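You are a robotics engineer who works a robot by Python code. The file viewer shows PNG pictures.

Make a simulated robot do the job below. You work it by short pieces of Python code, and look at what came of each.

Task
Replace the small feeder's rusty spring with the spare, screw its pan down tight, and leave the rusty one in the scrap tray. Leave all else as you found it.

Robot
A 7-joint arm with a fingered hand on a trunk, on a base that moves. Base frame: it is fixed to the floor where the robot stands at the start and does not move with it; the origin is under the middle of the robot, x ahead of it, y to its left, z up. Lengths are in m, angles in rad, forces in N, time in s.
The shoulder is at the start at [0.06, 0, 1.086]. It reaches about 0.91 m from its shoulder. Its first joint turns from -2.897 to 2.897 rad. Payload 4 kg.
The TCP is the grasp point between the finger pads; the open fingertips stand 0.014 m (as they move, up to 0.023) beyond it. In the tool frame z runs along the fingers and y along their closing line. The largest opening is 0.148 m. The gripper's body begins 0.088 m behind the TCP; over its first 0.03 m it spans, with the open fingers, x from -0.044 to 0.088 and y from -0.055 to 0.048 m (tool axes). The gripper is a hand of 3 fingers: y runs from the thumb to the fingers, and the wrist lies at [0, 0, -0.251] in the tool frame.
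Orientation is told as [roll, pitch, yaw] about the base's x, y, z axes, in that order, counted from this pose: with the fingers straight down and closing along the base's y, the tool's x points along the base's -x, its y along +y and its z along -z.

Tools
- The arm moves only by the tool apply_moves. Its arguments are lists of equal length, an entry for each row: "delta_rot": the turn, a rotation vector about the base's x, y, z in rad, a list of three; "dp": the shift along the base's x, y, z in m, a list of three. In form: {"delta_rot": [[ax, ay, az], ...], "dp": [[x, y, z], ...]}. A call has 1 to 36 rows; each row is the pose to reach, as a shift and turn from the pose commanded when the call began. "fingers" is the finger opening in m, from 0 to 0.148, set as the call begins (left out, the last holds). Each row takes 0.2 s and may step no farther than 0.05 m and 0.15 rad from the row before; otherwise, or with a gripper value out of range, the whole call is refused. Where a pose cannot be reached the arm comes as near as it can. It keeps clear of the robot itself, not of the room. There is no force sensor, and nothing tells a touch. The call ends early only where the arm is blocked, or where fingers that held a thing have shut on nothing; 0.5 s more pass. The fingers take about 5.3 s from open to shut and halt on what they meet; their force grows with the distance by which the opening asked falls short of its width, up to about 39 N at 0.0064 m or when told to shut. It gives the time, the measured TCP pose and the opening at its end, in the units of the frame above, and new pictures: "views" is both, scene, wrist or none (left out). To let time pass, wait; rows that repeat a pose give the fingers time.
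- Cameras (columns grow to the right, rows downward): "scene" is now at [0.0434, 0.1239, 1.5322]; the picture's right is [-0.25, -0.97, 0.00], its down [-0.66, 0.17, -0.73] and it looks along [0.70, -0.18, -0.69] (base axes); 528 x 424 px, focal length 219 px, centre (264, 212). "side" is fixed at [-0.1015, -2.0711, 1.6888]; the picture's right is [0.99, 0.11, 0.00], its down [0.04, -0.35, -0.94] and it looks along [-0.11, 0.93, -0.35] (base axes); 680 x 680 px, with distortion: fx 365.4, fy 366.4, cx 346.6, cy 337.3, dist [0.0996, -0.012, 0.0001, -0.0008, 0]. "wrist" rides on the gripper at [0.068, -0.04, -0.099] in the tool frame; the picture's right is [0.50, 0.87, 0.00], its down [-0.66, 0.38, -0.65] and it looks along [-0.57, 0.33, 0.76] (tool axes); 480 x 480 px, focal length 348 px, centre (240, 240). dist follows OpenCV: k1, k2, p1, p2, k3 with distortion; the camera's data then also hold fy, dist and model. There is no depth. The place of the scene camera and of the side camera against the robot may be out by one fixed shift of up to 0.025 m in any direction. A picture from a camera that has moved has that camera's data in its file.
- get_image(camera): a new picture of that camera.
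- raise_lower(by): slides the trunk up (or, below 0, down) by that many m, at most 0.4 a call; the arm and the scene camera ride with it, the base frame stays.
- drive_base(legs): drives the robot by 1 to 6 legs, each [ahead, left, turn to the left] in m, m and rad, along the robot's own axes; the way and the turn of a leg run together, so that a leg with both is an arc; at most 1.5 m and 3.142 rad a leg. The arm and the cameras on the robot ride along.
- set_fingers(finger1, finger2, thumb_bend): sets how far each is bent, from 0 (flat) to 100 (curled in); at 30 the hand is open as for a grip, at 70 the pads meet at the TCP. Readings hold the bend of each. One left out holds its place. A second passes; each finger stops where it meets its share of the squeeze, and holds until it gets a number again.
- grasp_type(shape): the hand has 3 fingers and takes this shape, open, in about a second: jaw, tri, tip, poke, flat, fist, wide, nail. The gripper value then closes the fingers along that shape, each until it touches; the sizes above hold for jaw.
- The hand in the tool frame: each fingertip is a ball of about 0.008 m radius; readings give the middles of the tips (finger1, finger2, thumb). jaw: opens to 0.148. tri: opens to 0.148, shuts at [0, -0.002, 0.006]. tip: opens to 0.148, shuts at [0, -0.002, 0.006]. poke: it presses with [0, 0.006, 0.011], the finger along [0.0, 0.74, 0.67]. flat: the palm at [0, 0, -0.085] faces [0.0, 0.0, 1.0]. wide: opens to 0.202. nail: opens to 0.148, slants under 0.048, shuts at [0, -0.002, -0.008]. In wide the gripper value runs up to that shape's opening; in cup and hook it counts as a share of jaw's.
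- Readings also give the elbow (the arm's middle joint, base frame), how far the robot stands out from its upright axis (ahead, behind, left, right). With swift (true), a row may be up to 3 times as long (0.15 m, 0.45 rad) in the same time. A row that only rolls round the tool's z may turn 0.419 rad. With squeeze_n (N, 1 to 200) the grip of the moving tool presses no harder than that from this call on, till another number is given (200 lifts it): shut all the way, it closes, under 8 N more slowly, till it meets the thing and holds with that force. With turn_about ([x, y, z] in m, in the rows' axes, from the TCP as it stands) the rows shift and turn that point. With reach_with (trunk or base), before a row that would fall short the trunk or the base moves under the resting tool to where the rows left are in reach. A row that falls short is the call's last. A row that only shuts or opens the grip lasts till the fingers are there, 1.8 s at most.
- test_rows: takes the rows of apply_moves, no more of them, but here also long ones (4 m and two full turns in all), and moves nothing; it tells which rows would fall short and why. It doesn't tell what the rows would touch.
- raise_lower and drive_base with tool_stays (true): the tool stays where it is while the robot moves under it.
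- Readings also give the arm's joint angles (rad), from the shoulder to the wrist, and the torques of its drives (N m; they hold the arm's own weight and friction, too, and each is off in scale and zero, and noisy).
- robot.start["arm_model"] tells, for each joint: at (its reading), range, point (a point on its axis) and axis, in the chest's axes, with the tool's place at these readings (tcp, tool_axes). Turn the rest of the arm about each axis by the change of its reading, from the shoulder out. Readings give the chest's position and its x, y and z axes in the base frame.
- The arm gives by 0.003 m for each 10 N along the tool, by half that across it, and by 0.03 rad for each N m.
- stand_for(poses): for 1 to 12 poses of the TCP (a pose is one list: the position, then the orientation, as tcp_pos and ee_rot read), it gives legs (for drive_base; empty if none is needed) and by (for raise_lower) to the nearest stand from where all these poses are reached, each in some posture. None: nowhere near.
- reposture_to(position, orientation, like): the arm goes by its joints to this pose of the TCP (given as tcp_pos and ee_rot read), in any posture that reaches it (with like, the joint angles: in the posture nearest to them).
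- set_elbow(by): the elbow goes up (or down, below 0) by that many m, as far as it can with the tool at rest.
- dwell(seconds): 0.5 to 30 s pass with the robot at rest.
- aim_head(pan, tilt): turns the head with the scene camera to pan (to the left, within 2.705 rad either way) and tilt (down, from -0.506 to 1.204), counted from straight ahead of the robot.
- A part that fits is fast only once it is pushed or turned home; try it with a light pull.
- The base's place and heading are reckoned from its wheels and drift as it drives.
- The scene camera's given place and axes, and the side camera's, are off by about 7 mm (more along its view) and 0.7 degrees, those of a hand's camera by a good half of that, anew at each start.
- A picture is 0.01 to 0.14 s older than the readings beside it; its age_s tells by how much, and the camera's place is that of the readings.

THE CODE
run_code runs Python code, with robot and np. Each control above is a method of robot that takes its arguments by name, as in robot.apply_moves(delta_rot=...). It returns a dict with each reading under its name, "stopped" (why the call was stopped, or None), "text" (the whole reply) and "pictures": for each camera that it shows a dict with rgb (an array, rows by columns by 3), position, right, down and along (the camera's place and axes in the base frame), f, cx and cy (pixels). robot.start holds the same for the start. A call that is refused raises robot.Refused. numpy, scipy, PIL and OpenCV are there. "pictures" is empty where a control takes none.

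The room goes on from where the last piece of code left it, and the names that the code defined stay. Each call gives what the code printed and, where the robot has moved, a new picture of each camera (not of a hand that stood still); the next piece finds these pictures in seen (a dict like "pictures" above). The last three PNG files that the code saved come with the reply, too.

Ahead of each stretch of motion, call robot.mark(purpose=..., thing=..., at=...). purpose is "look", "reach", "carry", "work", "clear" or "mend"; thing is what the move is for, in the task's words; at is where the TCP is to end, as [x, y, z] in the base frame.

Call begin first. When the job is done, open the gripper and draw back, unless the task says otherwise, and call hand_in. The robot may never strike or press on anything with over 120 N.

Request:
begin()

```text
The code runs in /workdir/runs/start0.
t: 0.0
tcp_pos: [0.3556, -0.174, 1.1516]
ee_rot: [0.0, 0.001, 0.0]
opening: 0.1479
shape: jaw
bend: [30.0, 30.0, 30.0]
fingertips: [[0.071, 0.0413, 0.0063], [-0.0708, 0.0415, 0.0058], [-0.0003, -0.0823, 0.0049]]
joint angles: [0.112, -0.059, -0.403, 1.805, -0.023, 1.391, -2.08]
joint torques: [-0.16, -5.96, 0.29, -6.06, -0.05, 0.02, 0.01]
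elbow: [0.0711, -0.0151, 1.423]
trunk travel left (down, up): [-0.521, 0.069]
robot x, y, heading: [-0.0001, 0.0012, 0.0]
stands out: [0.438, 0.285, 0.32, 0.265]
chest position: [-0.0004, -0.0, 1.0854]
chest axes: [[1.0, 0.0, 0.0], [0.0, 1.0, 0.0], [0.0, 0.0, 1.0]]
head pan, tilt: [-0.257, 0.756]
at 0 s; pictures: scene, wrist, side
```

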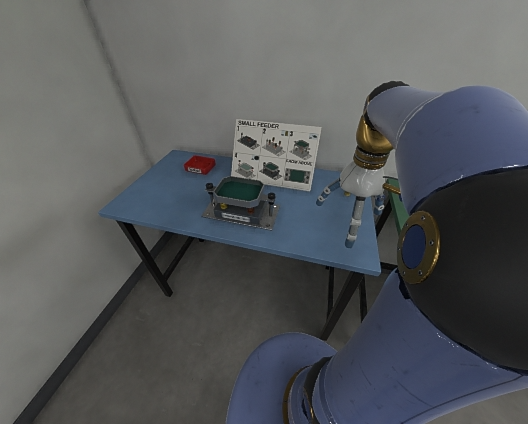

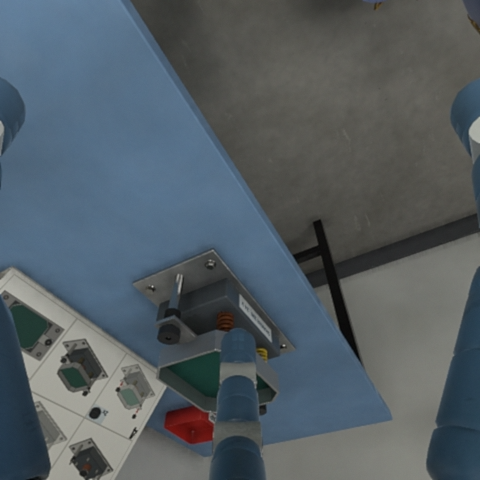

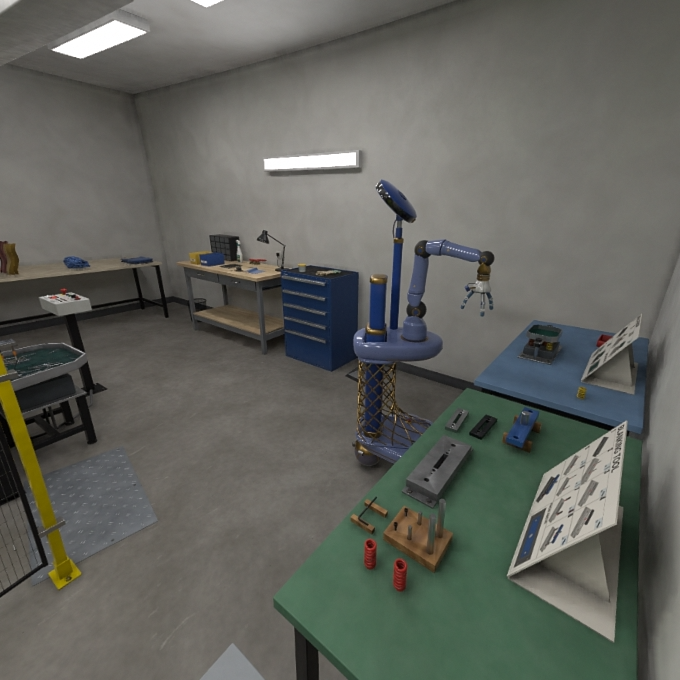

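```python
from PIL import Image
import cv2
print(robot.start.keys())
print(robot.start['arm_model'])
P=robot.start['pictures']
for k,v in P.items():
    print(k,{a:b for a,b in v.items() if a!='rgb'})
def crop(pic,x0,y0,x1,y1,s,name):
    im=Image.fromarray(pic['rgb'] if isinstance(pic,dict) else pic).crop((x0,y0,x1,y1))
    im=im.resize((int((x1-x0)*s),int((y1-y0)*s)),Image.BICUBIC); im.save(name)
crop(P['scene'],170,105,340,245,6,'a.png')
crop(P['wrist'],0,230,320,480,3.5,'b.png')
crop(P['side'],480,290,660,430,6,'c.png')
```

```text
dict_keys(['stopped', 'text', 't', 'tcp_pos', 'ee_rot', 'opening', 'shape', 'bend', 'fingertips', 'joint angles', 'joint torques', 'elbow', 'trunk travel left (down, up)', 'robot x, y, heading', 'stands out', 'chest position', 'chest axes', 'head pan, tilt', 'pictures', 'arm_model'])
{'at': [0.11118, -0.05882, -0.40247, 1.80484, -0.02321, 1.39068, -2.08008], 'range': [[-2.86234, 2.86234], [-1.46608, 2.05949], [-2.56563, 2.56563], [0.03491, 2.56563], [-2.86234, 2.86234], [-2.00713, 2.00713], [-3.00197, 3.00197]], 'point': [[0.06, 0.0, -0.1617], [0.06, 0.0, 0.0002], [0.0541, 0.0006, 0.101], [0.0721, -0.0158, 0.3382], [0.1663, -0.0693, 0.3556], [0.3552, -0.1747, 0.3162], [0.3553, -0.1747, 0.2462]], 'axis': [[0.0, 0.0, -1.0], [0.1109, 0.9938, 0.0], [-0.0584, 0.0065, 0.9983], [0.4907, 0.871, 0.023], [0.8592, -0.4793, -0.179], [0.4872, 0.8733, 0.0002], [0.0002, 0.0001, -1.0]], 'slides': [False, False, False, False, False, False, False], 'tcp': [0.3553, -0.1747, 0.0655], 'tool_axes': [[-1.0, -0.0004, -0.0002], [-0.0004, 1.0, 0.0001], [0.0002, 0.0001, -1.0]]}
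scene {'position': array([0.0434, 0.1239, 1.5322]), 'right': array([-0.2541, -0.9672,  0.    ]), 'down': array([-0.663 ,  0.1741, -0.7281]), 'along': array([ 0.7042, -0.185 , -0.6855]), 'f': 219.3, 'cx': 264.0, 'cy': 212.0, 'age_s': 0.03}
wrist {'position': array([ 0.2886, -0.215 ,  1.251 ]), 'right': array([-4.990e-01,  8.666e-01,  2.000e-04]), 'down': array([0.6561, 0.3776, 0.6534]), 'along': array([ 0.5662,  0.3261, -0.757 ]), 'f': 348.3, 'cx': 240.0, 'cy': 240.0, 'age_s': 0.035}
side {'position': array([-0.1015, -2.0711,  1.6888]), 'right': array([0.9934, 0.1143, 0.    ]), 'down': array([ 0.0401, -0.3481, -0.9366]), 'along': array([-0.1071,  0.9305, -0.3504]), 'f': 365.4, 'cx': 346.6, 'cy': 337.3, 'fy': 366.4, 'dist': array([ 0.0996, -0.012 ,  0.0001, -0.0008,  0.    ]), 'model': 'radial', 'age_s': 0.068}
at 0 s; pictures: a.png, b.png, c.png
```

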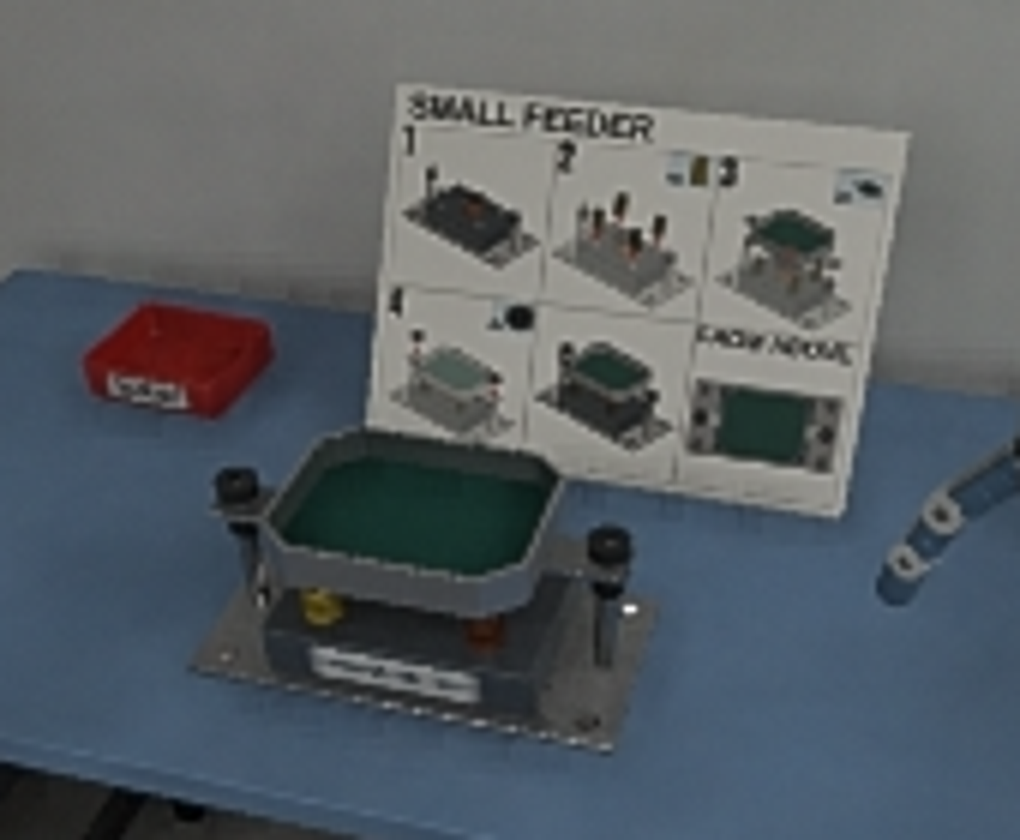

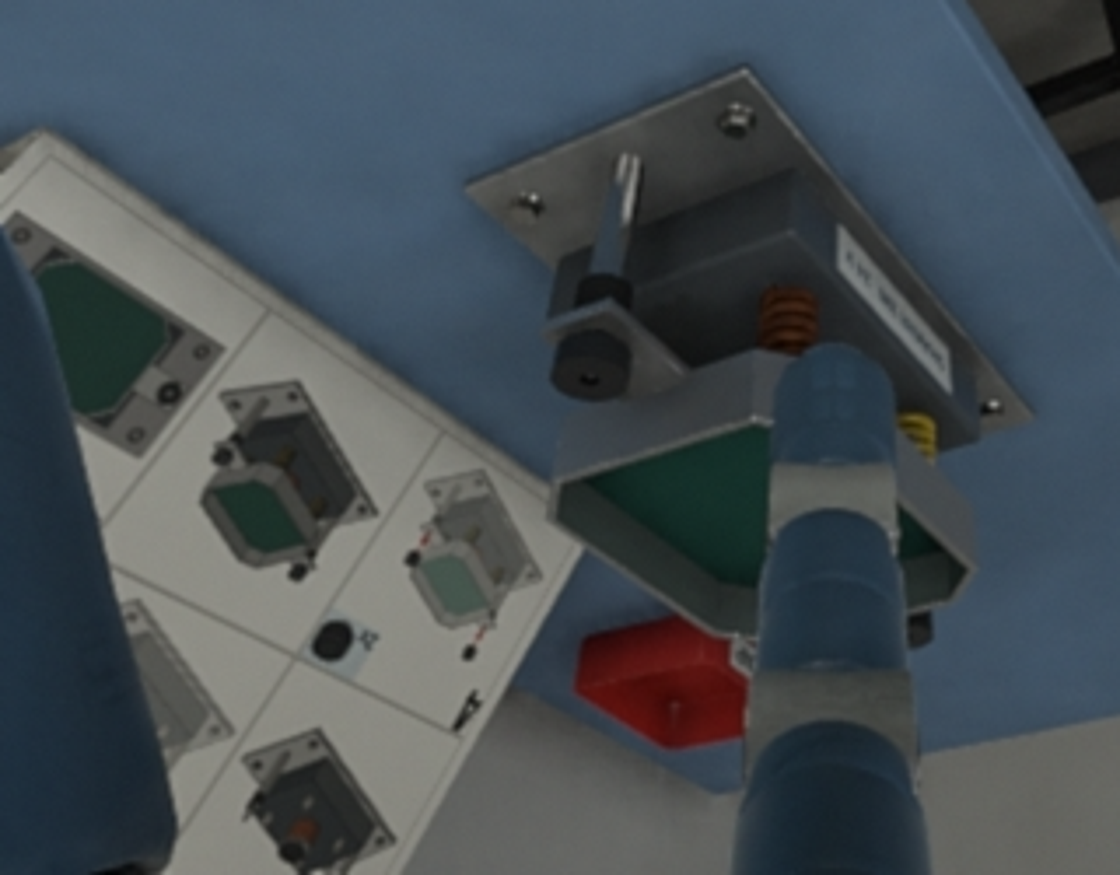

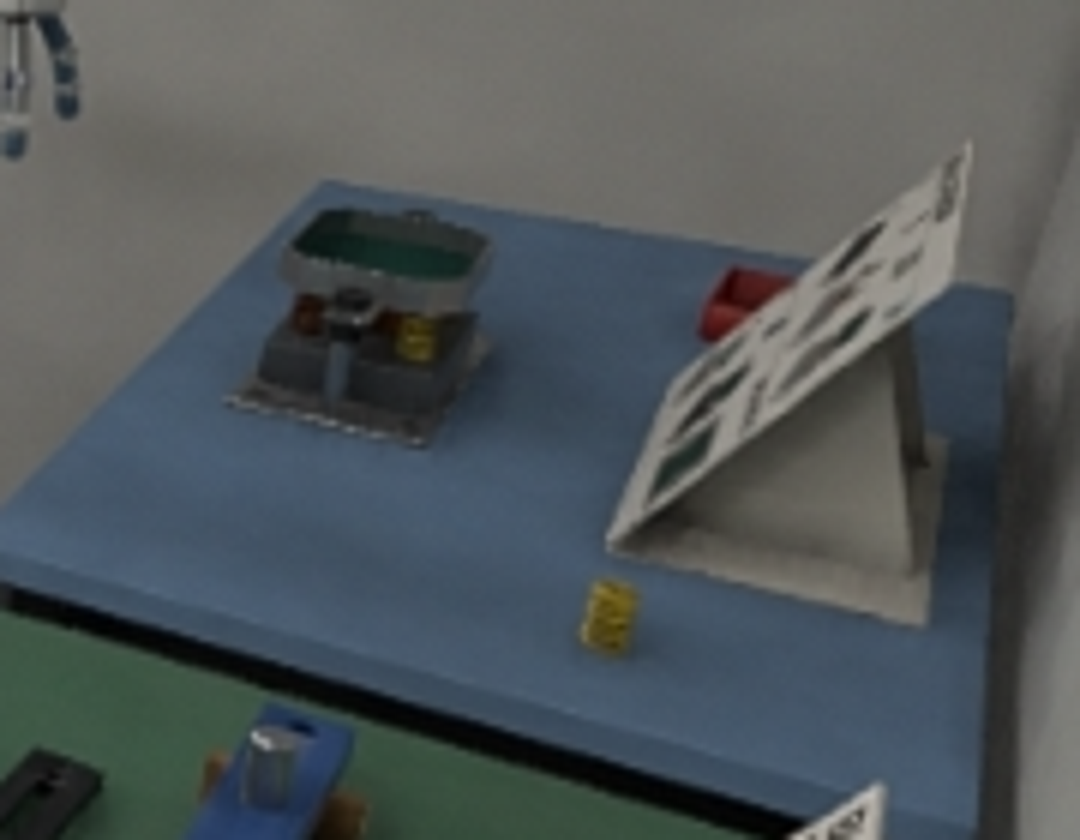

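```python
from scipy.spatial.transform import Rotation as Rot
np.set_printoptions(precision=4,suppress=True,linewidth=160)
def ray(c,u,v):
    fx=c['f'];fy=c.get('fy',fx)
    x=(u-c['cx'])/fx;y=(v-c['cy'])/fy
    if 'dist' in c:
        K=np.array([[fx,0,c['cx']],[0,fy,c['cy']],[0,0,1]])
        x,y=cv2.undistortPoints(np.array([[[u,v]]],float),K,np.array(c['dist'])).ravel()
    d=x*np.array(c['right'])+y*np.array(c['down'])+np.array(c['along'])
    return np.array(c['position']),d/np.linalg.norm(d)
def proj(c,p):
    q=np.array(p)-np.array(c['position'])
    x=q@c['right']/(q@c['along']);y=q@c['down']/(q@c['along'])
    if 'dist' in c:
        k1,k2,p1,p2,k3=c['dist'];r2=x*x+y*y;g=1+k1*r2+k2*r2**2
        x,y=x*g+2*p1*x*y+p2*(r2+2*x*x),y*g+p1*(r2+2*y*y)+2*p2*x*y
    return np.stack([c['cx']+c['f']*x,c['cy']+c.get('fy',c['f'])*y],-1)
def tri(*obs):
    A=np.zeros((3,3));b=np.zeros(3)
    for c,u,v in obs:
        o,d=ray(c,u,v);M=np.eye(3)-np.outer(d,d);A+=M;b+=M@o
    p=np.linalg.solve(A,b)
    return p,[np.round(proj(c,p)-[u,v],1) for c,u,v in obs]
def onz(c,u,v,z):
    o,d=ray(c,u,v);return o+d*(z-o[2])/d[2]
S0,W0,D0=P['scene'],P['wrist'],P['side']
s=lambda x,y:(S0,170+x/6,105+y/6)
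w=lambda x,y:(W0,x/3.5,230+y/3.5)
d=lambda x,y:(D0,480+x/6,290+y/6)
print('plate FR',tri(s(612,748),w(746,68),d(226,402)))
print('plate BR',tri(s(660,603),w(466,187),d(425,442)))
print('plate FL',tri(s(190,668),w(1034,417)))
print('nut R',tri(s(610,540),w(590,377),d(352,297)))
print('nut L',tri(s(237,478),d(420,213)))
print('sheet BR',tri(s(842,518),w(42,131),d(608,543)))
print('rusty',tri(s(485,635),w(790,315),d(310,318)))
print('tray',tri(s(218,388),d(708,310)))
```

```text
plate FR (array([ 0.627 , -0.0663,  0.8546]), [array([ 0.6, -0. ]), array([1. , 2.9]), array([-0.4,  0.5])])
plate BR (array([ 0.7634, -0.1464,  0.8562]), [array([ 0.9, -0.4]), array([2.1, 3.5]), array([-0.6,  1. ])])
plate FL (array([0.7996, 0.216 , 0.8412]), [array([-0. , -0.4]), array([ 0.3, -0.8])])
nut R (array([ 0.7095, -0.0861,  0.9705]), [array([0.7, 0. ]), array([1.9, 2.3]), array([-0. ,  0.5])])
nut L (array([0.8506, 0.1558, 0.9727]), [array([-0.2, -1. ]), array([-0.6,  0.6])])
sheet BR (array([ 0.8269, -0.3281,  0.8551]), [array([ 1.2, -0.3]), array([3. , 4.3]), array([-0.8,  1.1])])
rusty (array([0.7096, 0.0037, 0.9101]), [array([ 0.5, -1.1]), array([1.7, 3.4]), array([-1. ,  1.3])])
tray (array([1.1267, 0.167 , 0.8795]), [array([-0.1, -0.6]), array([-0.5,  0.5])])
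at 0 s; pictures: none, as the robot has not moved
```

```python
for n,uv in dict(FL=(99,212),FR=(381,272),BL=(174,149),R2=(373,205)).items(): print(n,onz(S0,*uv,0.85))
for n,uv in dict(FR=(476,380),FL=(534,320),BL=(648,338),BR=(643,425)).items(): print(n,onz(D0,*uv,0.85))
print('spare',onz(*d(605,650),0.85))
print('sheetBL',onz(*s(365,440),0.85), onz(*w(582,545),0.85),'top R',tri(s(910,132),d(970,143)))
print('tray',[onz(*s(*p),0.85) for p in [(88,398),(218,418),(272,355)]])
print('green',[onz(D0,*p,0.85) for p in [(471,388),(274,602),(643,430)]])
crop(D0,320,160,520,480,3.4,'a.png')
# top view rectification
def topview(c,z,x0,x1,y0,y1,res):
    xs=np.arange(x1,x0,-res);ys=np.arange(y1,y0,-res)
    X,Y=np.meshgrid(xs,ys,indexing='ij')
    uv=proj(c,np.stack([X,Y,np.full_like(X,z)],-1)).astype(np.float32)
    return cv2.remap(c['rgb'],uv[...,0]-0.5,uv[...,1]-0.5,cv2.INTER_CUBIC)
Image.fromarray(topview(S0,0.85,-0.2,1.6,-0.9,0.9,0.002)).save('b.png')
```

```text
FL [0.9345 0.664  0.85  ]
FR [ 0.342  -0.3799  0.85  ]
BL [1.4741 0.3558 0.85  ]
R2 [ 0.6605 -0.5676  0.85  ]
FR [ 0.347  -0.3677  0.85  ]
FL [0.9606 0.6701 0.85  ]
BL [1.4948 0.3575 0.85  ]
BR [ 0.8895 -0.6697  0.85  ]
spare [ 0.7584 -0.4876  0.85  ]
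sheetBL [1.0475 0.0461 0.85  ] [1.0731 0.0343 0.85  ] top R (array([ 0.9445, -0.3769,  1.1721]), [array([ -0.2, -10.1]), array([-7.5,  8.5])])
tray [array([1.1824, 0.2882, 0.85  ]), array([1.1172, 0.1721, 0.85  ]), array([1.2159, 0.1131, 0.85  ])]
green [array([ 0.3062, -0.4556,  0.85  ]), array([-0.3267, -1.5076,  0.85  ]), array([ 0.8691, -0.7055,  0.85  ])]
at 0 s; pictures: a.png, b.png
```

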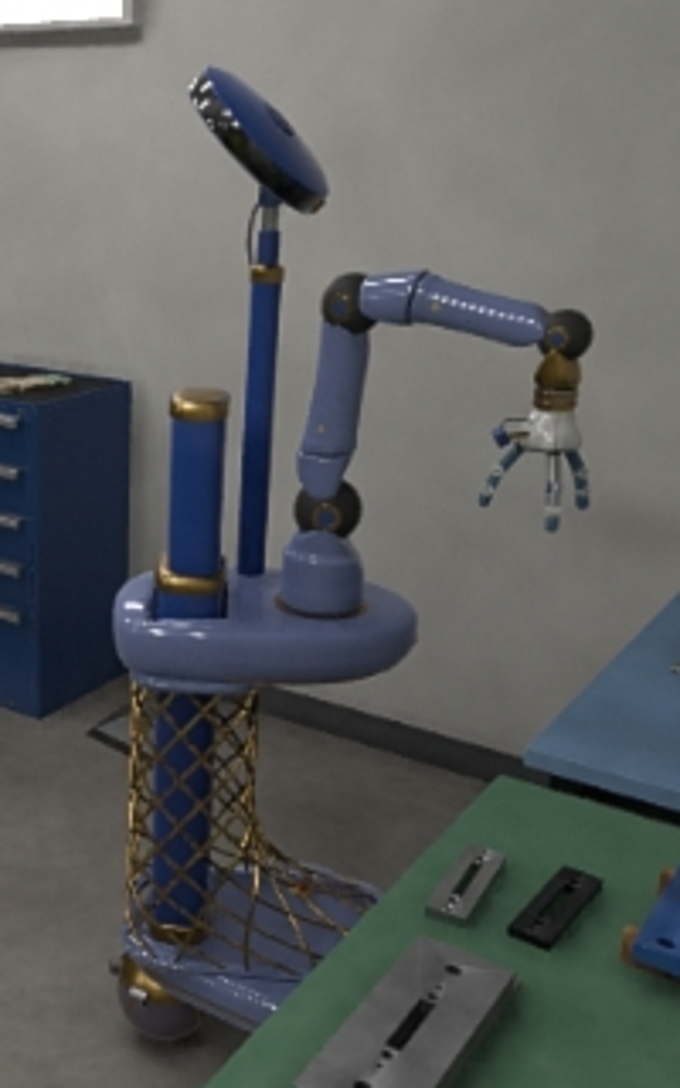

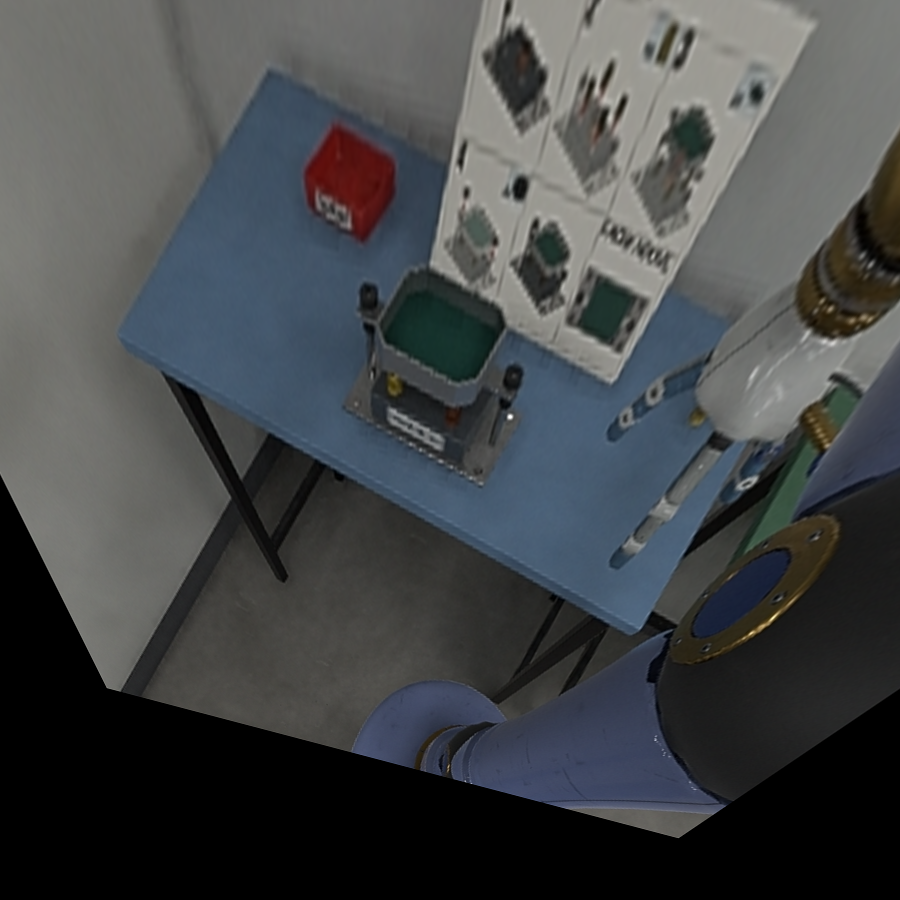

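```python
th=np.radians(-30);U=np.array([np.cos(th),np.sin(th),0]);V=np.array([-np.sin(th),np.cos(th),0]);Z=np.array([0,0,1.])
uv=lambda p:np.array([p@U,p@V,p[2]])
xyz=lambda u,v,z:u*U+v*V+z*Z
print('left leg foot',uv(onz(S0,170,296,0)),uv(onz(W0,317,221,0)))
print('right leg',[uv(onz(S0,325,338,z)) for z in (0,0.1,0.2)],[uv(onz(S0,357,275,z)) for z in (0.7,0.75,0.8)])
for p in [(228,415),(232,385),(245,355),(265,338),(290,332),(315,337),(335,350)]: print('platform',onz(S0,*p,0.89))
def ony(c,u,v,y):
    o,dd=ray(c,u,v);return o+dd*(y-o[1])/dd[1]
print('plat side',ony(D0,320+417/3.4,160+622/3.4,0),ony(D0,320+320/3.4,160+684/3.4,-0.15))
print('wheel',onz(D0,320+160/3.4,160+1035/3.4,0))
# pan rim
print('rim',tri(s(524,565),w(755,420),d(308,255)),tri(s(563,480),w(553,487),d(445,283)))
for p in [(262,520),(282,548),(478,582),(524,565),(563,480),(540,453),(362,432),(320,440)]: print(uv(onz(*s(*p),0.98)))
crop(D0,340,400,460,480,8,'a.png')
crop(W0,130,240,310,430,6,'b.png')
```

```text
left leg foot [0.5097 0.9808 0.    ] [0.5394 0.9691 0.    ]
right leg [array([ 0.525 , -0.1212, -0.    ]), array([ 0.4891, -0.1049,  0.1   ]), array([ 0.4533, -0.0886,  0.2   ])] [array([ 0.5562, -0.1213,  0.7   ]), array([ 0.5213, -0.1063,  0.75  ]), array([ 0.4865, -0.0913,  0.8   ])]
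platform [0.1058 0.1876 0.89  ]
platform [0.1547 0.1715 0.89  ]
platform [0.2061 0.1307 0.89  ]
platform [0.2308 0.0719 0.89  ]
platform [0.2278 0.0028 0.89  ]
platform [ 0.1993 -0.0574  0.89  ]
platform [ 0.1584 -0.0943  0.89  ]
plat side [0.2304 0.     0.8979] [ 0.0607 -0.15    0.8384]
wheel [-0.1978 -0.0152  0.    ]
rim (array([ 0.6897, -0.0209,  0.9824]), [array([ 0.5, -0.8]), array([1.7, 3.5]), array([-0.7,  1.1])]) (array([ 0.7847, -0.0716,  0.9774]), [array([ 0.3, -1.4]), array([1.7, 1.7]), array([-0.9,  1.2])])
[0.604  0.5133 0.98  ]
[0.5798 0.4877 0.98  ]
[0.5812 0.3518 0.98  ]
[0.6053 0.3281 0.98  ]
[0.7018 0.3281 0.98  ]
[0.729  0.3528 0.98  ]
[0.72   0.4867 0.98  ]
[0.7023 0.5126 0.98  ]
at 0 s; pictures: a.png, b.png
```

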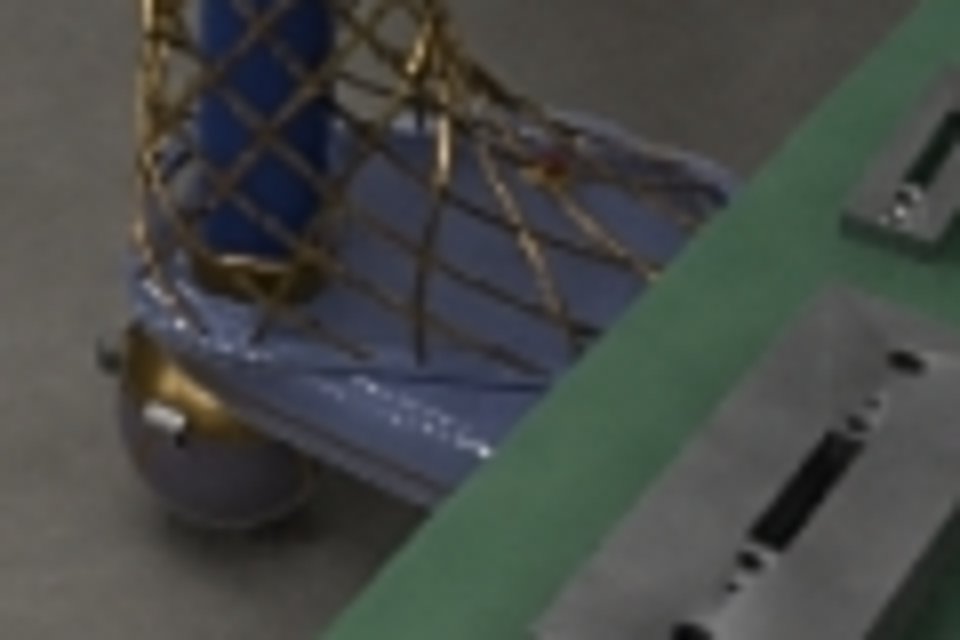

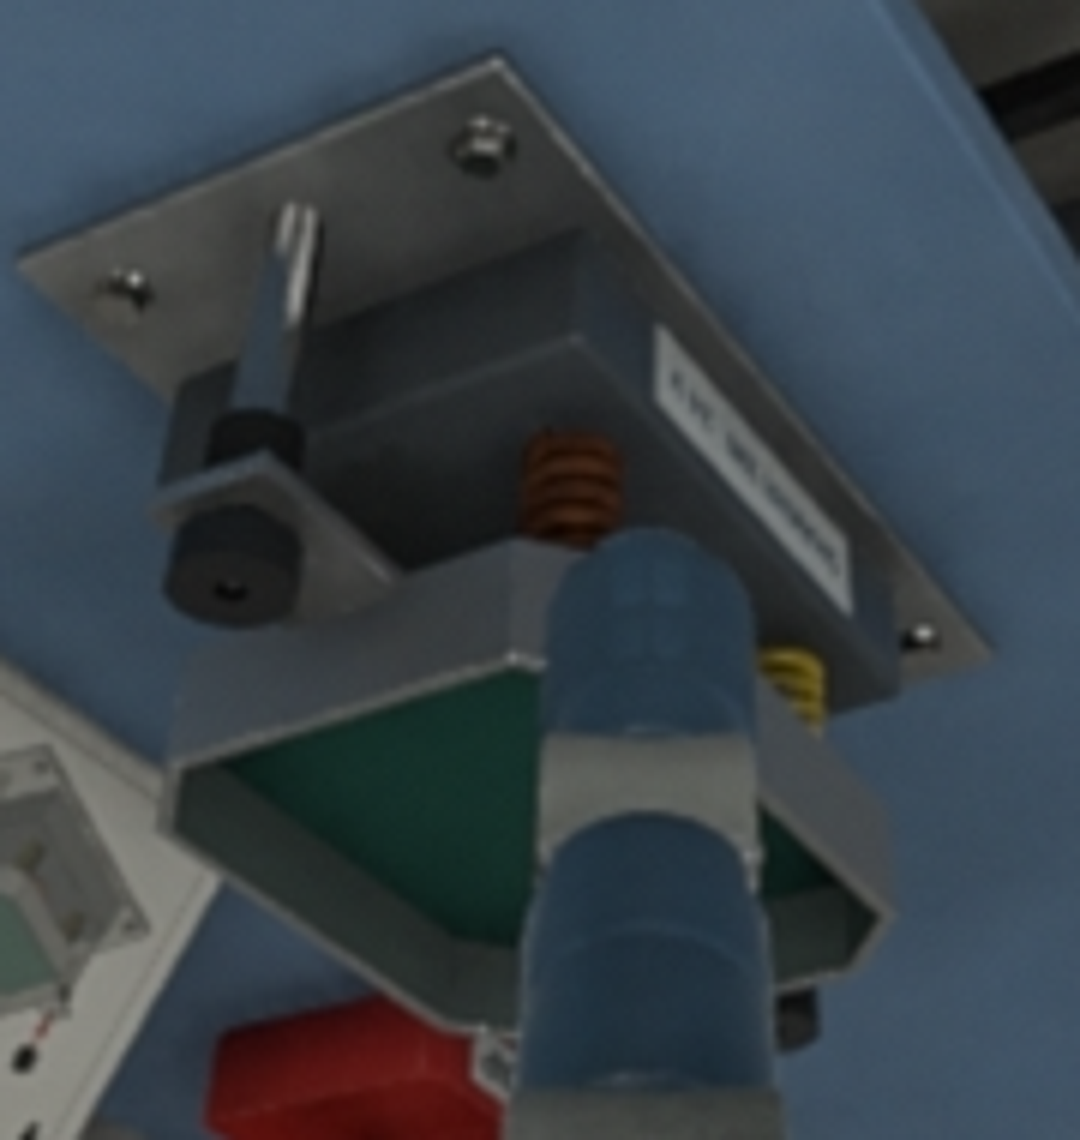

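```python
def leg_to(cur,tgt):
    t=tgt[2]-cur[2]; dd=np.array(tgt[:2])-np.array(cur[:2])
    a=-(cur[2]+t/2); k=1 if abs(t)<1e-6 else (t/2)/np.sin(t/2)
    q=k*np.array([[np.cos(a),-np.sin(a)],[np.sin(a),np.cos(a)]])@dd
    return [float(q[0]),float(q[1]),float(t)]
A=xyz(0.21,0.47,0)
lg=leg_to(robot.start['robot x, y, heading'],[A[0],A[1],th]);print(lg)
robot.mark(purpose='reach',thing="small feeder's thumb nut",at=xyz(0.21+0.356,0.47-0.174,1.15).tolist())
r=robot.drive_base(legs=[lg]);print(r['text'])
```

```text
[0.3286377858905641, 0.40308869998969143, -0.5235987755982988]
t: 3.2
tcp_pos: [0.6353, -0.0469, 1.1505]
ee_rot: [-0.001, 0.0, -0.546]
opening: 0.1479
shape: jaw
bend: [30.0, 30.0, 30.0]
fingertips: [[0.071, 0.0413, 0.0063], [-0.0708, 0.0415, 0.0058], [-0.0003, -0.0823, 0.0049]]
joint angles: [0.112, -0.059, -0.403, 1.805, -0.023, 1.391, -2.08]
joint torques: [-0.21, -6.05, 0.14, -5.96, -0.11, 0.05, 0.02]
elbow: [0.4759, 0.2366, 1.4248]
trunk travel left (down, up): [-0.521, 0.069]
robot x, y, heading: [0.4204, 0.2845, -0.547]
stands out: [0.438, 0.293, 0.32, 0.315]
chest position: [0.4223, 0.2864, 1.0867]
chest axes: [[0.8545, -0.5194, -0.0001], [0.5194, 0.8545, -0.0003], [0.0002, 0.0002, 1.0]]
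head pan, tilt: [-0.257, 0.756]
at 3 s; pictures: scene, wrist, side
```

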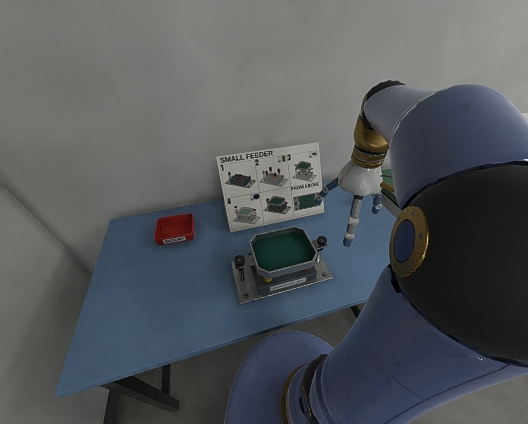

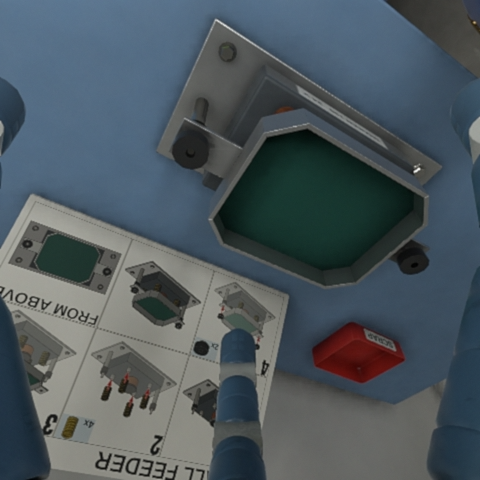

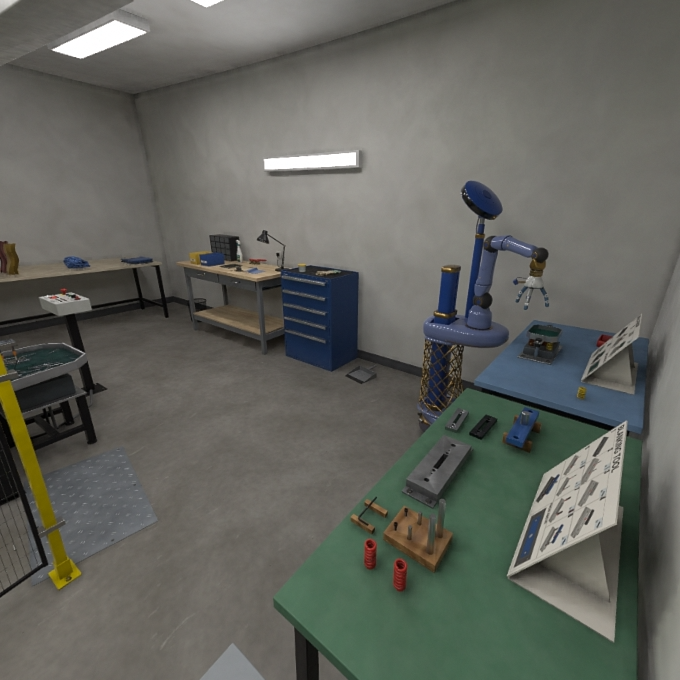

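```python
r1=r
S1,W1,D1=seen['scene'],seen['wrist'],seen['side']
for k,v in seen.items(): print(k,{a:b for a,b in v.items() if a!='rgb'})
g=robot.get_image(camera='wrist');print(g.keys());print(g['text'])
def avg(cam,n=6):
    ps=[robot.get_image(camera=cam)['pictures'][cam] for i in range(n)]
    c=dict(ps[-1]);c['rgb']=np.mean([p['rgb'].astype(float) for p in ps],0).round().astype(np.uint8);return c
W1=avg('wrist');S1=avg('scene')
print(np.abs(W1['rgb'].astype(int)-seen['wrist']['rgb']).mean())
def gam(a,g=0.7): return (255*(a/255.)**g).astype(np.uint8)
Image.fromarray(W1['rgb']).crop((0,180,300,480)).resize((1200,1200),Image.BICUBIC).rotate(180).save('a.png')
crop(gam(W1['rgb']),150,0,450,300,4,'b.png')
crop(gam(S1['rgb']),205,135,345,310,6,'c.png')
```

```text
scene {'position': array([0.5239, 0.3702, 1.5322]), 'right': array([-0.7195, -0.6945,  0.0003]), 'down': array([-0.4763,  0.4931, -0.728 ]), 'along': array([ 0.5054, -0.5239, -0.6856]), 'f': 219.3, 'cx': 264.0, 'cy': 212.0, 'age_s': 0.046}
wrist {'position': array([ 0.5577, -0.045 ,  1.249 ]), 'right': array([0.0228, 0.9998, 0.0009]), 'down': array([ 0.7551, -0.0177,  0.6554]), 'along': array([ 0.6553, -0.0142, -0.7552]), 'f': 348.3, 'cx': 240.0, 'cy': 240.0, 'age_s': 0.051}
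side {'position': array([-0.1016, -2.0711,  1.6888]), 'right': array([0.9934, 0.1143, 0.    ]), 'down': array([ 0.0401, -0.3481, -0.9366]), 'along': array([-0.1071,  0.9305, -0.3504]), 'f': 365.4, 'cx': 346.6, 'cy': 337.3, 'fy': 366.4, 'dist': array([ 0.0996, -0.012 ,  0.0001, -0.0008,  0.    ]), 'model': 'radial', 'age_s': 0.085}
dict_keys(['stopped', 'text', 'taken', 'pictures'])
taken
3.2694212962962963
at 3 s; pictures: a.png, b.png, c.png
```

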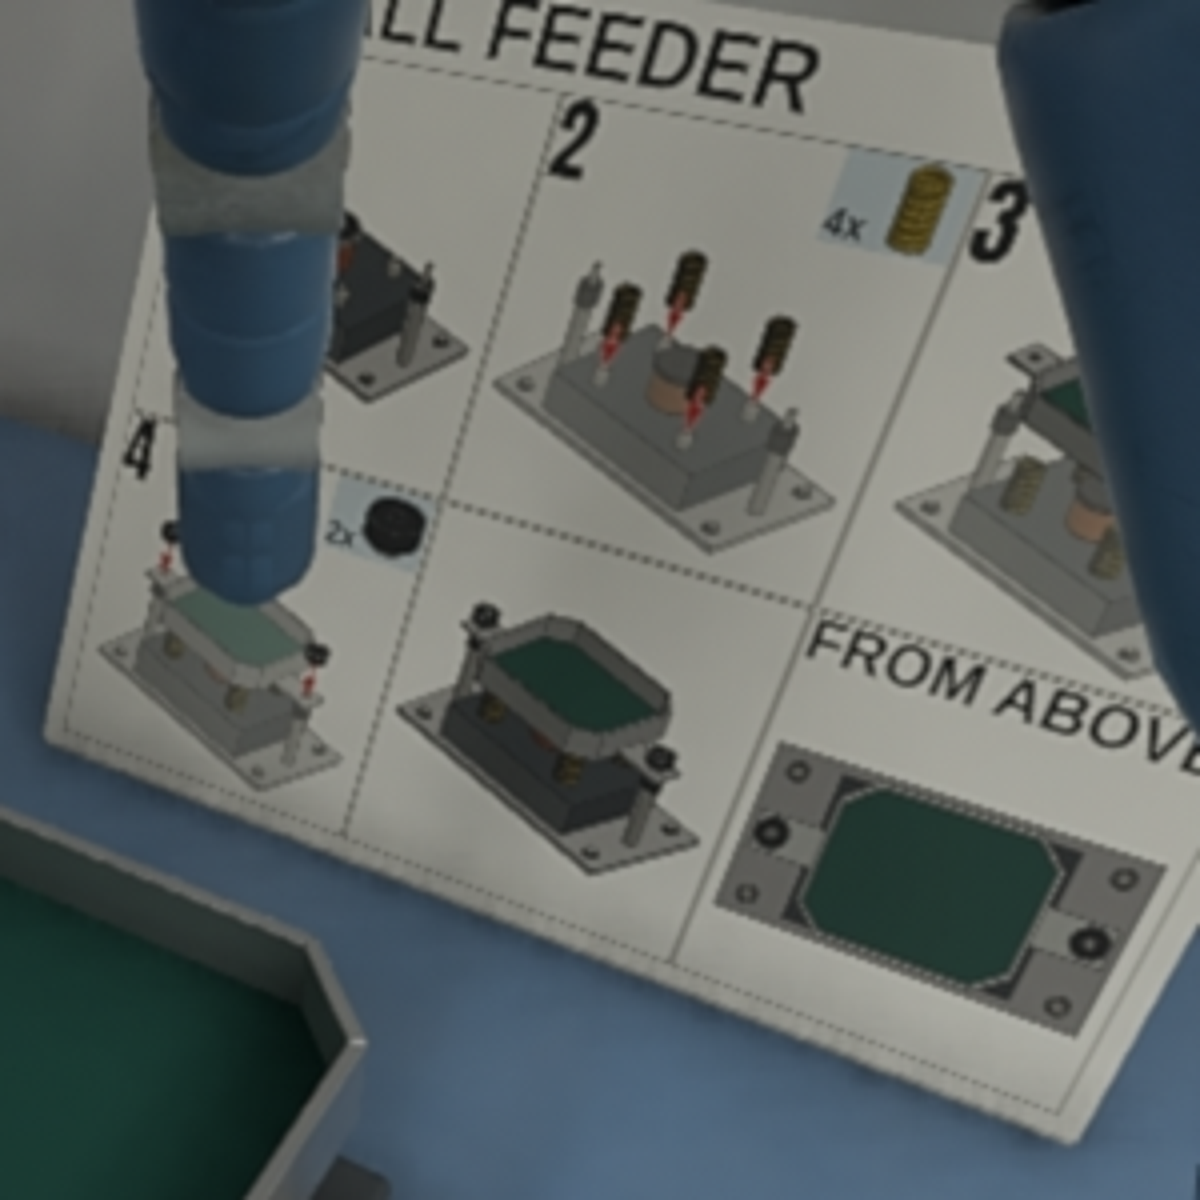

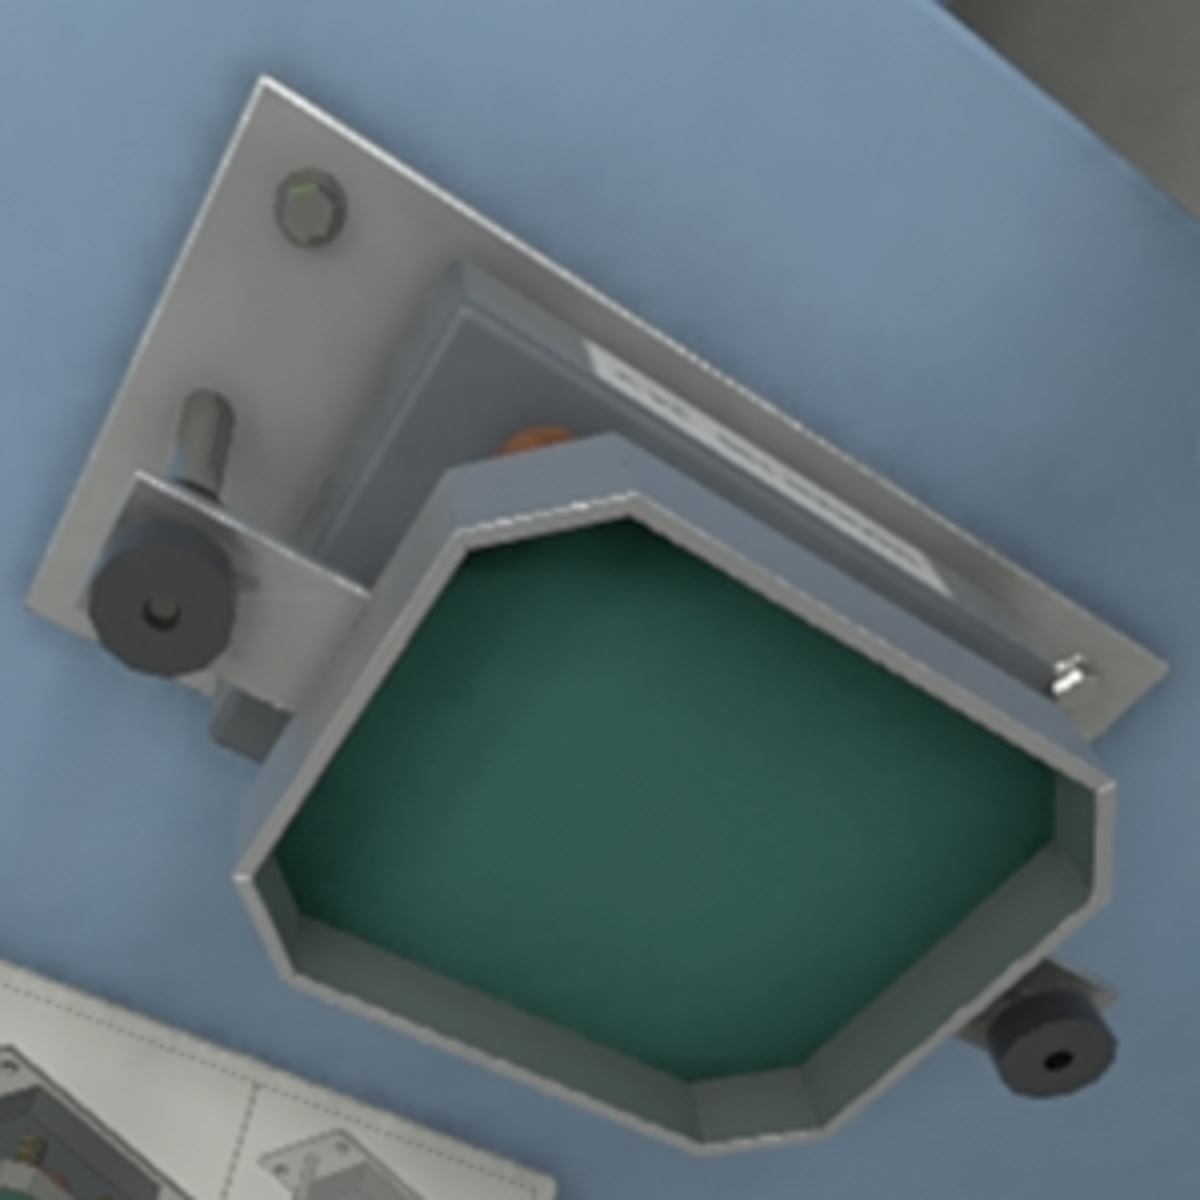

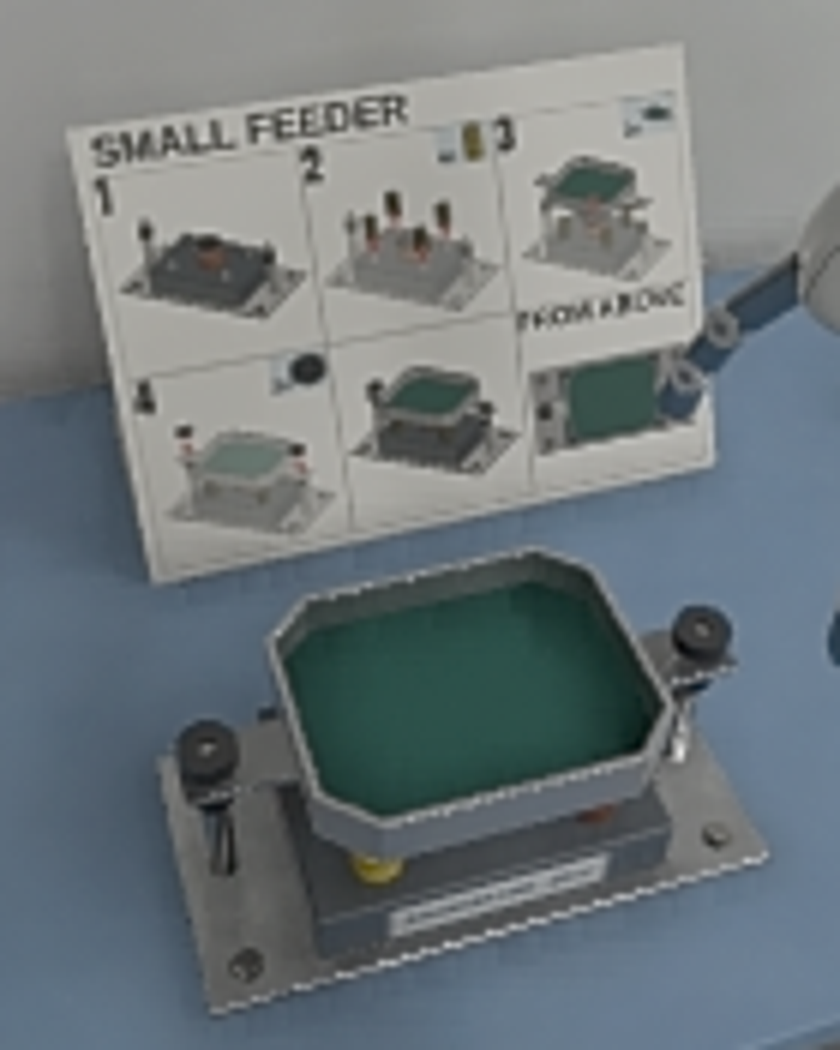

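```python
from scipy.optimize import least_squares
def camR(c):
    M=np.array([c['right'],c['down'],c['along']]).T
    u_,_,vt=np.linalg.svd(M);return u_@vt
def withpose(c,p,R):
    e=dict(c);e['position']=np.array(p);e['right'],e['down'],e['along']=R.T;return e
def pert(c,x):
    R=camR(c);return withpose(c,c['position']+R@x[:3],R@Rot.from_rotvec(x[3:6]).as_matrix())
names=['pa','pb','pz','ra','rb','c','rz','nb','nz','ea','eb','ez','ba','bb','bz']
m0=dict(pa=.08,pb=.165,pz=.854,ra=.073,rb=.093,c=.025,rz=.98,nb=.14,nz=.97,ea=.018,eb=.156,ez=.952,ba=.07,bb=.1,bz=.895)
def pts(m):
    o={}
    for fn,sa in (('F',-1),('B',1)):
        for sn,sb in (('R',-1),('L',1)):
            k=fn+sn
            o['p'+k]=[sa*m['pa'],sb*m['pb'],m['pz']]
            o['rs'+k]=[sa*(m['ra']-m['c']),sb*m['rb'],m['rz']]
            o['rf'+k]=[sa*m['ra'],sb*(m['rb']-m['c']),m['rz']]
            o['e'+k]=[sa*m['ea'],sb*m['eb'],m['ez']]
            o['b'+k]=[sa*m['ba'],sb*m['bb'],m['bz']]
            o['n'+sn]=[0,sb*m['nb'],m['nz']]
    return {k:np.array(v) for k,v in o.items()}
Rz=lambda a:Rot.from_rotvec([0,0,a]).as_matrix()
def cv_(o,x0,y0,s_): return {k:np.array([x0+v[0]/s_,y0+v[1]/s_]) for k,v in o.items()}
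oW1=cv_(dict(pFR=(263,74),pBR=(25,607),pFL=(1169,666),rsFR=(456,534),rfFR=(636,491),rfFL=(1115,787),rsFL=(1111,896),rsBL=(831,1135),rfBL=(699,1156),rfBR=(283,981),rsBR=(234,879),nR=(162,610),nL=(1058,1060),eFR=(138,474),eFL=(1118,995),bFR=(465,308)),150,0,4)
oS1=cv_(dict(pFR=(771,857),pFL=(212,1013),pBL=(157,760),rsFR=(678,708),rfFR=(653,762),rfFL=(384,826),rsFL=(311,797),rsBL=(265,642),rfBL=(304,594),rfBR=(528,547),rsBR=(594,568),nR=(702,628),nL=(207,747)),205,135,6)
oW0=cv_(dict(pFR=(498,57),pBR=(15,263),pFL=(994,655),rsFR=(513,655),rsBR=(166,766),rfBR=(158,832),rfFL=(895,912),rsFL=(850,975),nR=(231,589),bFR=(577,337)),130,240,6)
oS0=cv_(dict(pFR=(612,748),pBR=(660,603),pFL=(190,668),nR=(610,540),nL=(237,478)),170,105,6)
def res(x):
    m=dict(zip(names,x[:15]));F=x[15:18];dW=x[18:24];dS=x[24:30];dO=x[30:33]
    p=pts(m);out=[]
    for c,o,dd,old in ((W1,oW1,dW,0),(S1,oS1,dS,0),(W0,oW0,dW,1),(S0,oS0,dS,1)):
        f=F+old*dO;cc=pert(c,dd)
        for k,q in o.items(): out+=list((proj(cc,Rz(f[2])@p[k]+[f[0],f[1],0])-q)/0.4)
    out+=list(dW/np.r_[[.003]*3,[.005]*3])+list(dS/np.r_[[.008]*3,[.009]*3])+list(dO/[.01,.01,.01])
    return np.array(out)
x0=np.r_[[m0[k] for k in names],0.78,0.035,th,np.zeros(15)]
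sol=least_squares(res,x0,x_scale=0.01)
sd=np.sqrt(np.diag(np.linalg.inv(sol.jac.T@sol.jac)))
print({k:round(v,4) for k,v in zip(names,sol.x)});print(sd[:15]);print(sol.x[15:].reshape(-1,3));print(sd[15:].reshape(-1,3));print(np.sqrt(np.mean(sol.fun**2)))
M=dict(zip(names,sol.x[:15]));F=sol.x[15:18].copy()
fw=lambda p:Rz(F[2])@np.array(p,float)+[F[0],F[1],0]
print(fw(pts(M)['nR']),fw(pts(M)['nL']))
c=pert(W1,sol.x[18:24])
wf=lambda p:Rz(-F[2])@(np.array(p)-[F[0],F[1],0])
print([wf(onz(c,150+a/4,b/4,M['nz'])) for a,b in [(89,605),(235,615),(165,676),(160,545),(143,610),(181,610)]])
```

```text
{'pa': np.float64(0.0793), 'pb': np.float64(0.159), 'pz': np.float64(0.8611), 'ra': np.float64(0.074), 'rb': np.float64(0.0929), 'c': np.float64(0.0249), 'rz': np.float64(0.9867), 'nb': np.float64(0.136), 'nz': np.float64(0.9773), 'ea': np.float64(0.0169), 'eb': np.float64(0.1513), 'ez': np.float64(0.9586), 'ba': np.float64(0.0676), 'bb': np.float64(0.0974), 'bz': np.float64(0.9025)}
[0.0012 0.0024 0.007  0.0011 0.0014 0.0004 0.0053 0.0021 0.0054 0.0005 0.0023 0.0057 0.0011 0.0016 0.0065]
[[ 0.7672  0.0266 -0.5388]
 [-0.0003  0.0014 -0.0001]
 [-0.0032  0.0023 -0.0031]
 [ 0.0025  0.0102  0.0002]
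 [ 0.0116  0.0073  0.0142]
 [ 0.0029 -0.0002  0.0019]]
[[0.0042 0.003  0.0044]
 [0.0028 0.0028 0.0028]
 [0.0013 0.0031 0.0033]
 [0.0049 0.0036 0.0064]
 [0.0032 0.0041 0.0037]
 [0.0047 0.0033 0.0022]]
1.0983754823258303
[ 0.6975 -0.0902  0.9773] [0.837  0.1433 0.9773]
[array([ 0.0062, -0.15  ,  0.9773]), array([-0.0072, -0.122 ,  0.9773]), array([ 0.0137, -0.1289,  0.9773]), array([-0.0136, -0.1425,  0.9773]), array([ 0.0015, -0.1396,  0.9773]), array([-0.0025, -0.1325,  0.9773])]
at 3 s; pictures: none, as the robot has not moved
```

```python
R0=np.diag([-1.,1,-1])
def eeR(e): return Rot.from_euler('xyz',e).as_matrix()
class St: pass
st=St(); st.p=np.array(r1['tcp_pos']); st.R=Rz(-0.546); st.yaw=-0.546; st.r=r1
LOG=[(st.p.copy(),st.R.copy(),r1)]
def send(ps,rvs,show=True,**kw):
    """ps absolute positions, rvs rotation vectors from the pose at call start"""
    r=robot.apply_moves(dp=[(np.array(p)-st.p).tolist() for p in ps],delta_rot=[np.array(v,float).tolist() for v in rvs],**kw)
    st.p=np.array(ps[-1],float); st.R=Rot.from_rotvec(rvs[-1]).as_matrix()@st.R; st.yaw+=rvs[-1][2]; st.r=r
    LOG.append((st.p.copy(),st.R.copy(),r))
    if show: rep(r)
    return r
def rep(r):
    e=Rot.from_matrix(eeR(r['ee_rot'])@st.R.T).as_rotvec()
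    print('t',r['t'],'tcp',r['tcp_pos'],'err mm',np.round((np.array(r['tcp_pos'])-st.p)*1000,1),'rot err',np.round(e,3),'open',r['opening'],'bend',r['bend'],'STOP' if r['stopped'] else '',r['stopped'] or '')
    print('   q',r['joint angles'],'tau',r['joint torques'],'trunk',r['trunk travel left (down, up)'][1])
    if r['stopped']: print(r['text'])
def prof(n):
    if n<4: return np.arange(1,n+1)/n
    w_=np.ones(n);w_[0]=w_[-1]=0.5;return np.cumsum(w_)/w_.sum()
def go(p=None,dyaw=0,rv=None,step=0.03,astep=0.14,hold=0,**kw):
    p=st.p if p is None else np.array(p,float); rv=np.array([0,0,dyaw],float) if rv is None else np.array(rv,float)
    n=int(max(1,np.ceil(max(np.linalg.norm(p-st.p)/step,np.linalg.norm(rv)/astep)-1e-9)))
    if n>=3:n+=1
    f=list(prof(n))+[1]*hold
    return send([st.p+(p-st.p)*a for a in f],[rv*a for a in f],**kw)
VW={}
def snap(name,n=5):
    c=avg('wrist',n);c['cp']=st.p.copy();c['cR']=st.R.copy();c['r']=st.r;VW[name]=c;return c
W1['cp']=st.p.copy();W1['cR']=st.R.copy();W1['r']=r1;VW['w1']=W1
nR=np.array([0.6985,-0.091,0.974])
pa_=st.p.copy();pb_=np.array([nR[0],nR[1],1.03])
robot.mark(purpose='reach',thing="right thumb nut of the pan",at=[nR[0],nR[1],0.978])
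go(pa_+(pb_-pa_)*[.4,.4,.25],dyaw=-1.3,fingers=0.11);snap('w2')
go(pa_+(pb_-pa_)*[.9,.9,.75],dyaw=-2.5,fingers=0.044);snap('w3')
go(pb_,dyaw=-1.0);snap('w4')
print(st.r['text'])
Image.fromarray(np.hstack([gam(VW[k]['rgb']) for k in ('w2','w3','w4')])).save('a.png')
```

```text
t 5.8 tcp [0.6605, -0.0647, 1.12] err mm [-0.1 -0.2 -0.4] rot err [-0.001  0.002 -0.003] open 0.1053 bend [41.0, 41.0, 42.0]  
   q [0.124, 0.044, -0.382, 1.796, 0.014, 1.306, -0.778] tau [-0.1, -7.7, 0.06, -5.83, -0.02, 0.02, -0.03] trunk 0.069
t 10.1 tcp [0.6933, -0.086, 1.0606] err mm [1.1 0.6 0.5] rot err [ 0.003 -0.002 -0.004] open 0.0437 bend [59.0, 59.0, 58.0]  
   q [-0.005, 0.202, -0.525, 1.813, 0.112, 1.155, 1.676] tau [0.19, -8.86, -0.93, -5.92, 0.07, 0.0, -0.07] trunk 0.069
t 12.3 tcp [0.6982, -0.0916, 1.0305] err mm [-0.3 -0.6  0.5] rot err [ 0.003  0.002 -0.003] open 0.0437 bend [59.0, 59.0, 58.0]  
   q [-0.106, 0.283, -0.656, 1.84, 0.192, 1.086, 2.613] tau [0.25, -9.29, -1.01, -5.62, 0.05, -0.05, -0.04] trunk 0.069
t: 12.3
tcp_pos: [0.6982, -0.0916, 1.0305]
ee_rot: [0.003, -0.001, 0.934]
opening: 0.0437
shape: jaw
bend: [59.0, 59.0, 58.0]
fingertips: [[0.0246, 0.015, 0.0061], [-0.0259, 0.0155, 0.0062], [0.0005, -0.0306, 0.0055]]
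joint angles: [-0.106, 0.283, -0.656, 1.84, 0.192, 1.086, 2.613]
joint torques: [0.25, -9.29, -1.01, -5.62, 0.05, -0.05, -0.04]
elbow: [0.5742, 0.1851, 1.3986]
joints allow a turn about the tool's z of: [1.222, -5.76]
trunk travel left (down, up): [-0.521, 0.069]
robot x, y, heading: [0.4201, 0.2844, -0.547]
stands out: [0.504, 0.293, 0.32, 0.315]
chest position: [0.4223, 0.2864, 1.086]
chest axes: [[0.8546, -0.5192, 0.0], [0.5192, 0.8546, -0.0001], [0.0, 0.0001, 1.0]]
head pan, tilt: [-0.257, 0.756]
at 12 s; pictures: scene, wrist, side, a.png
```

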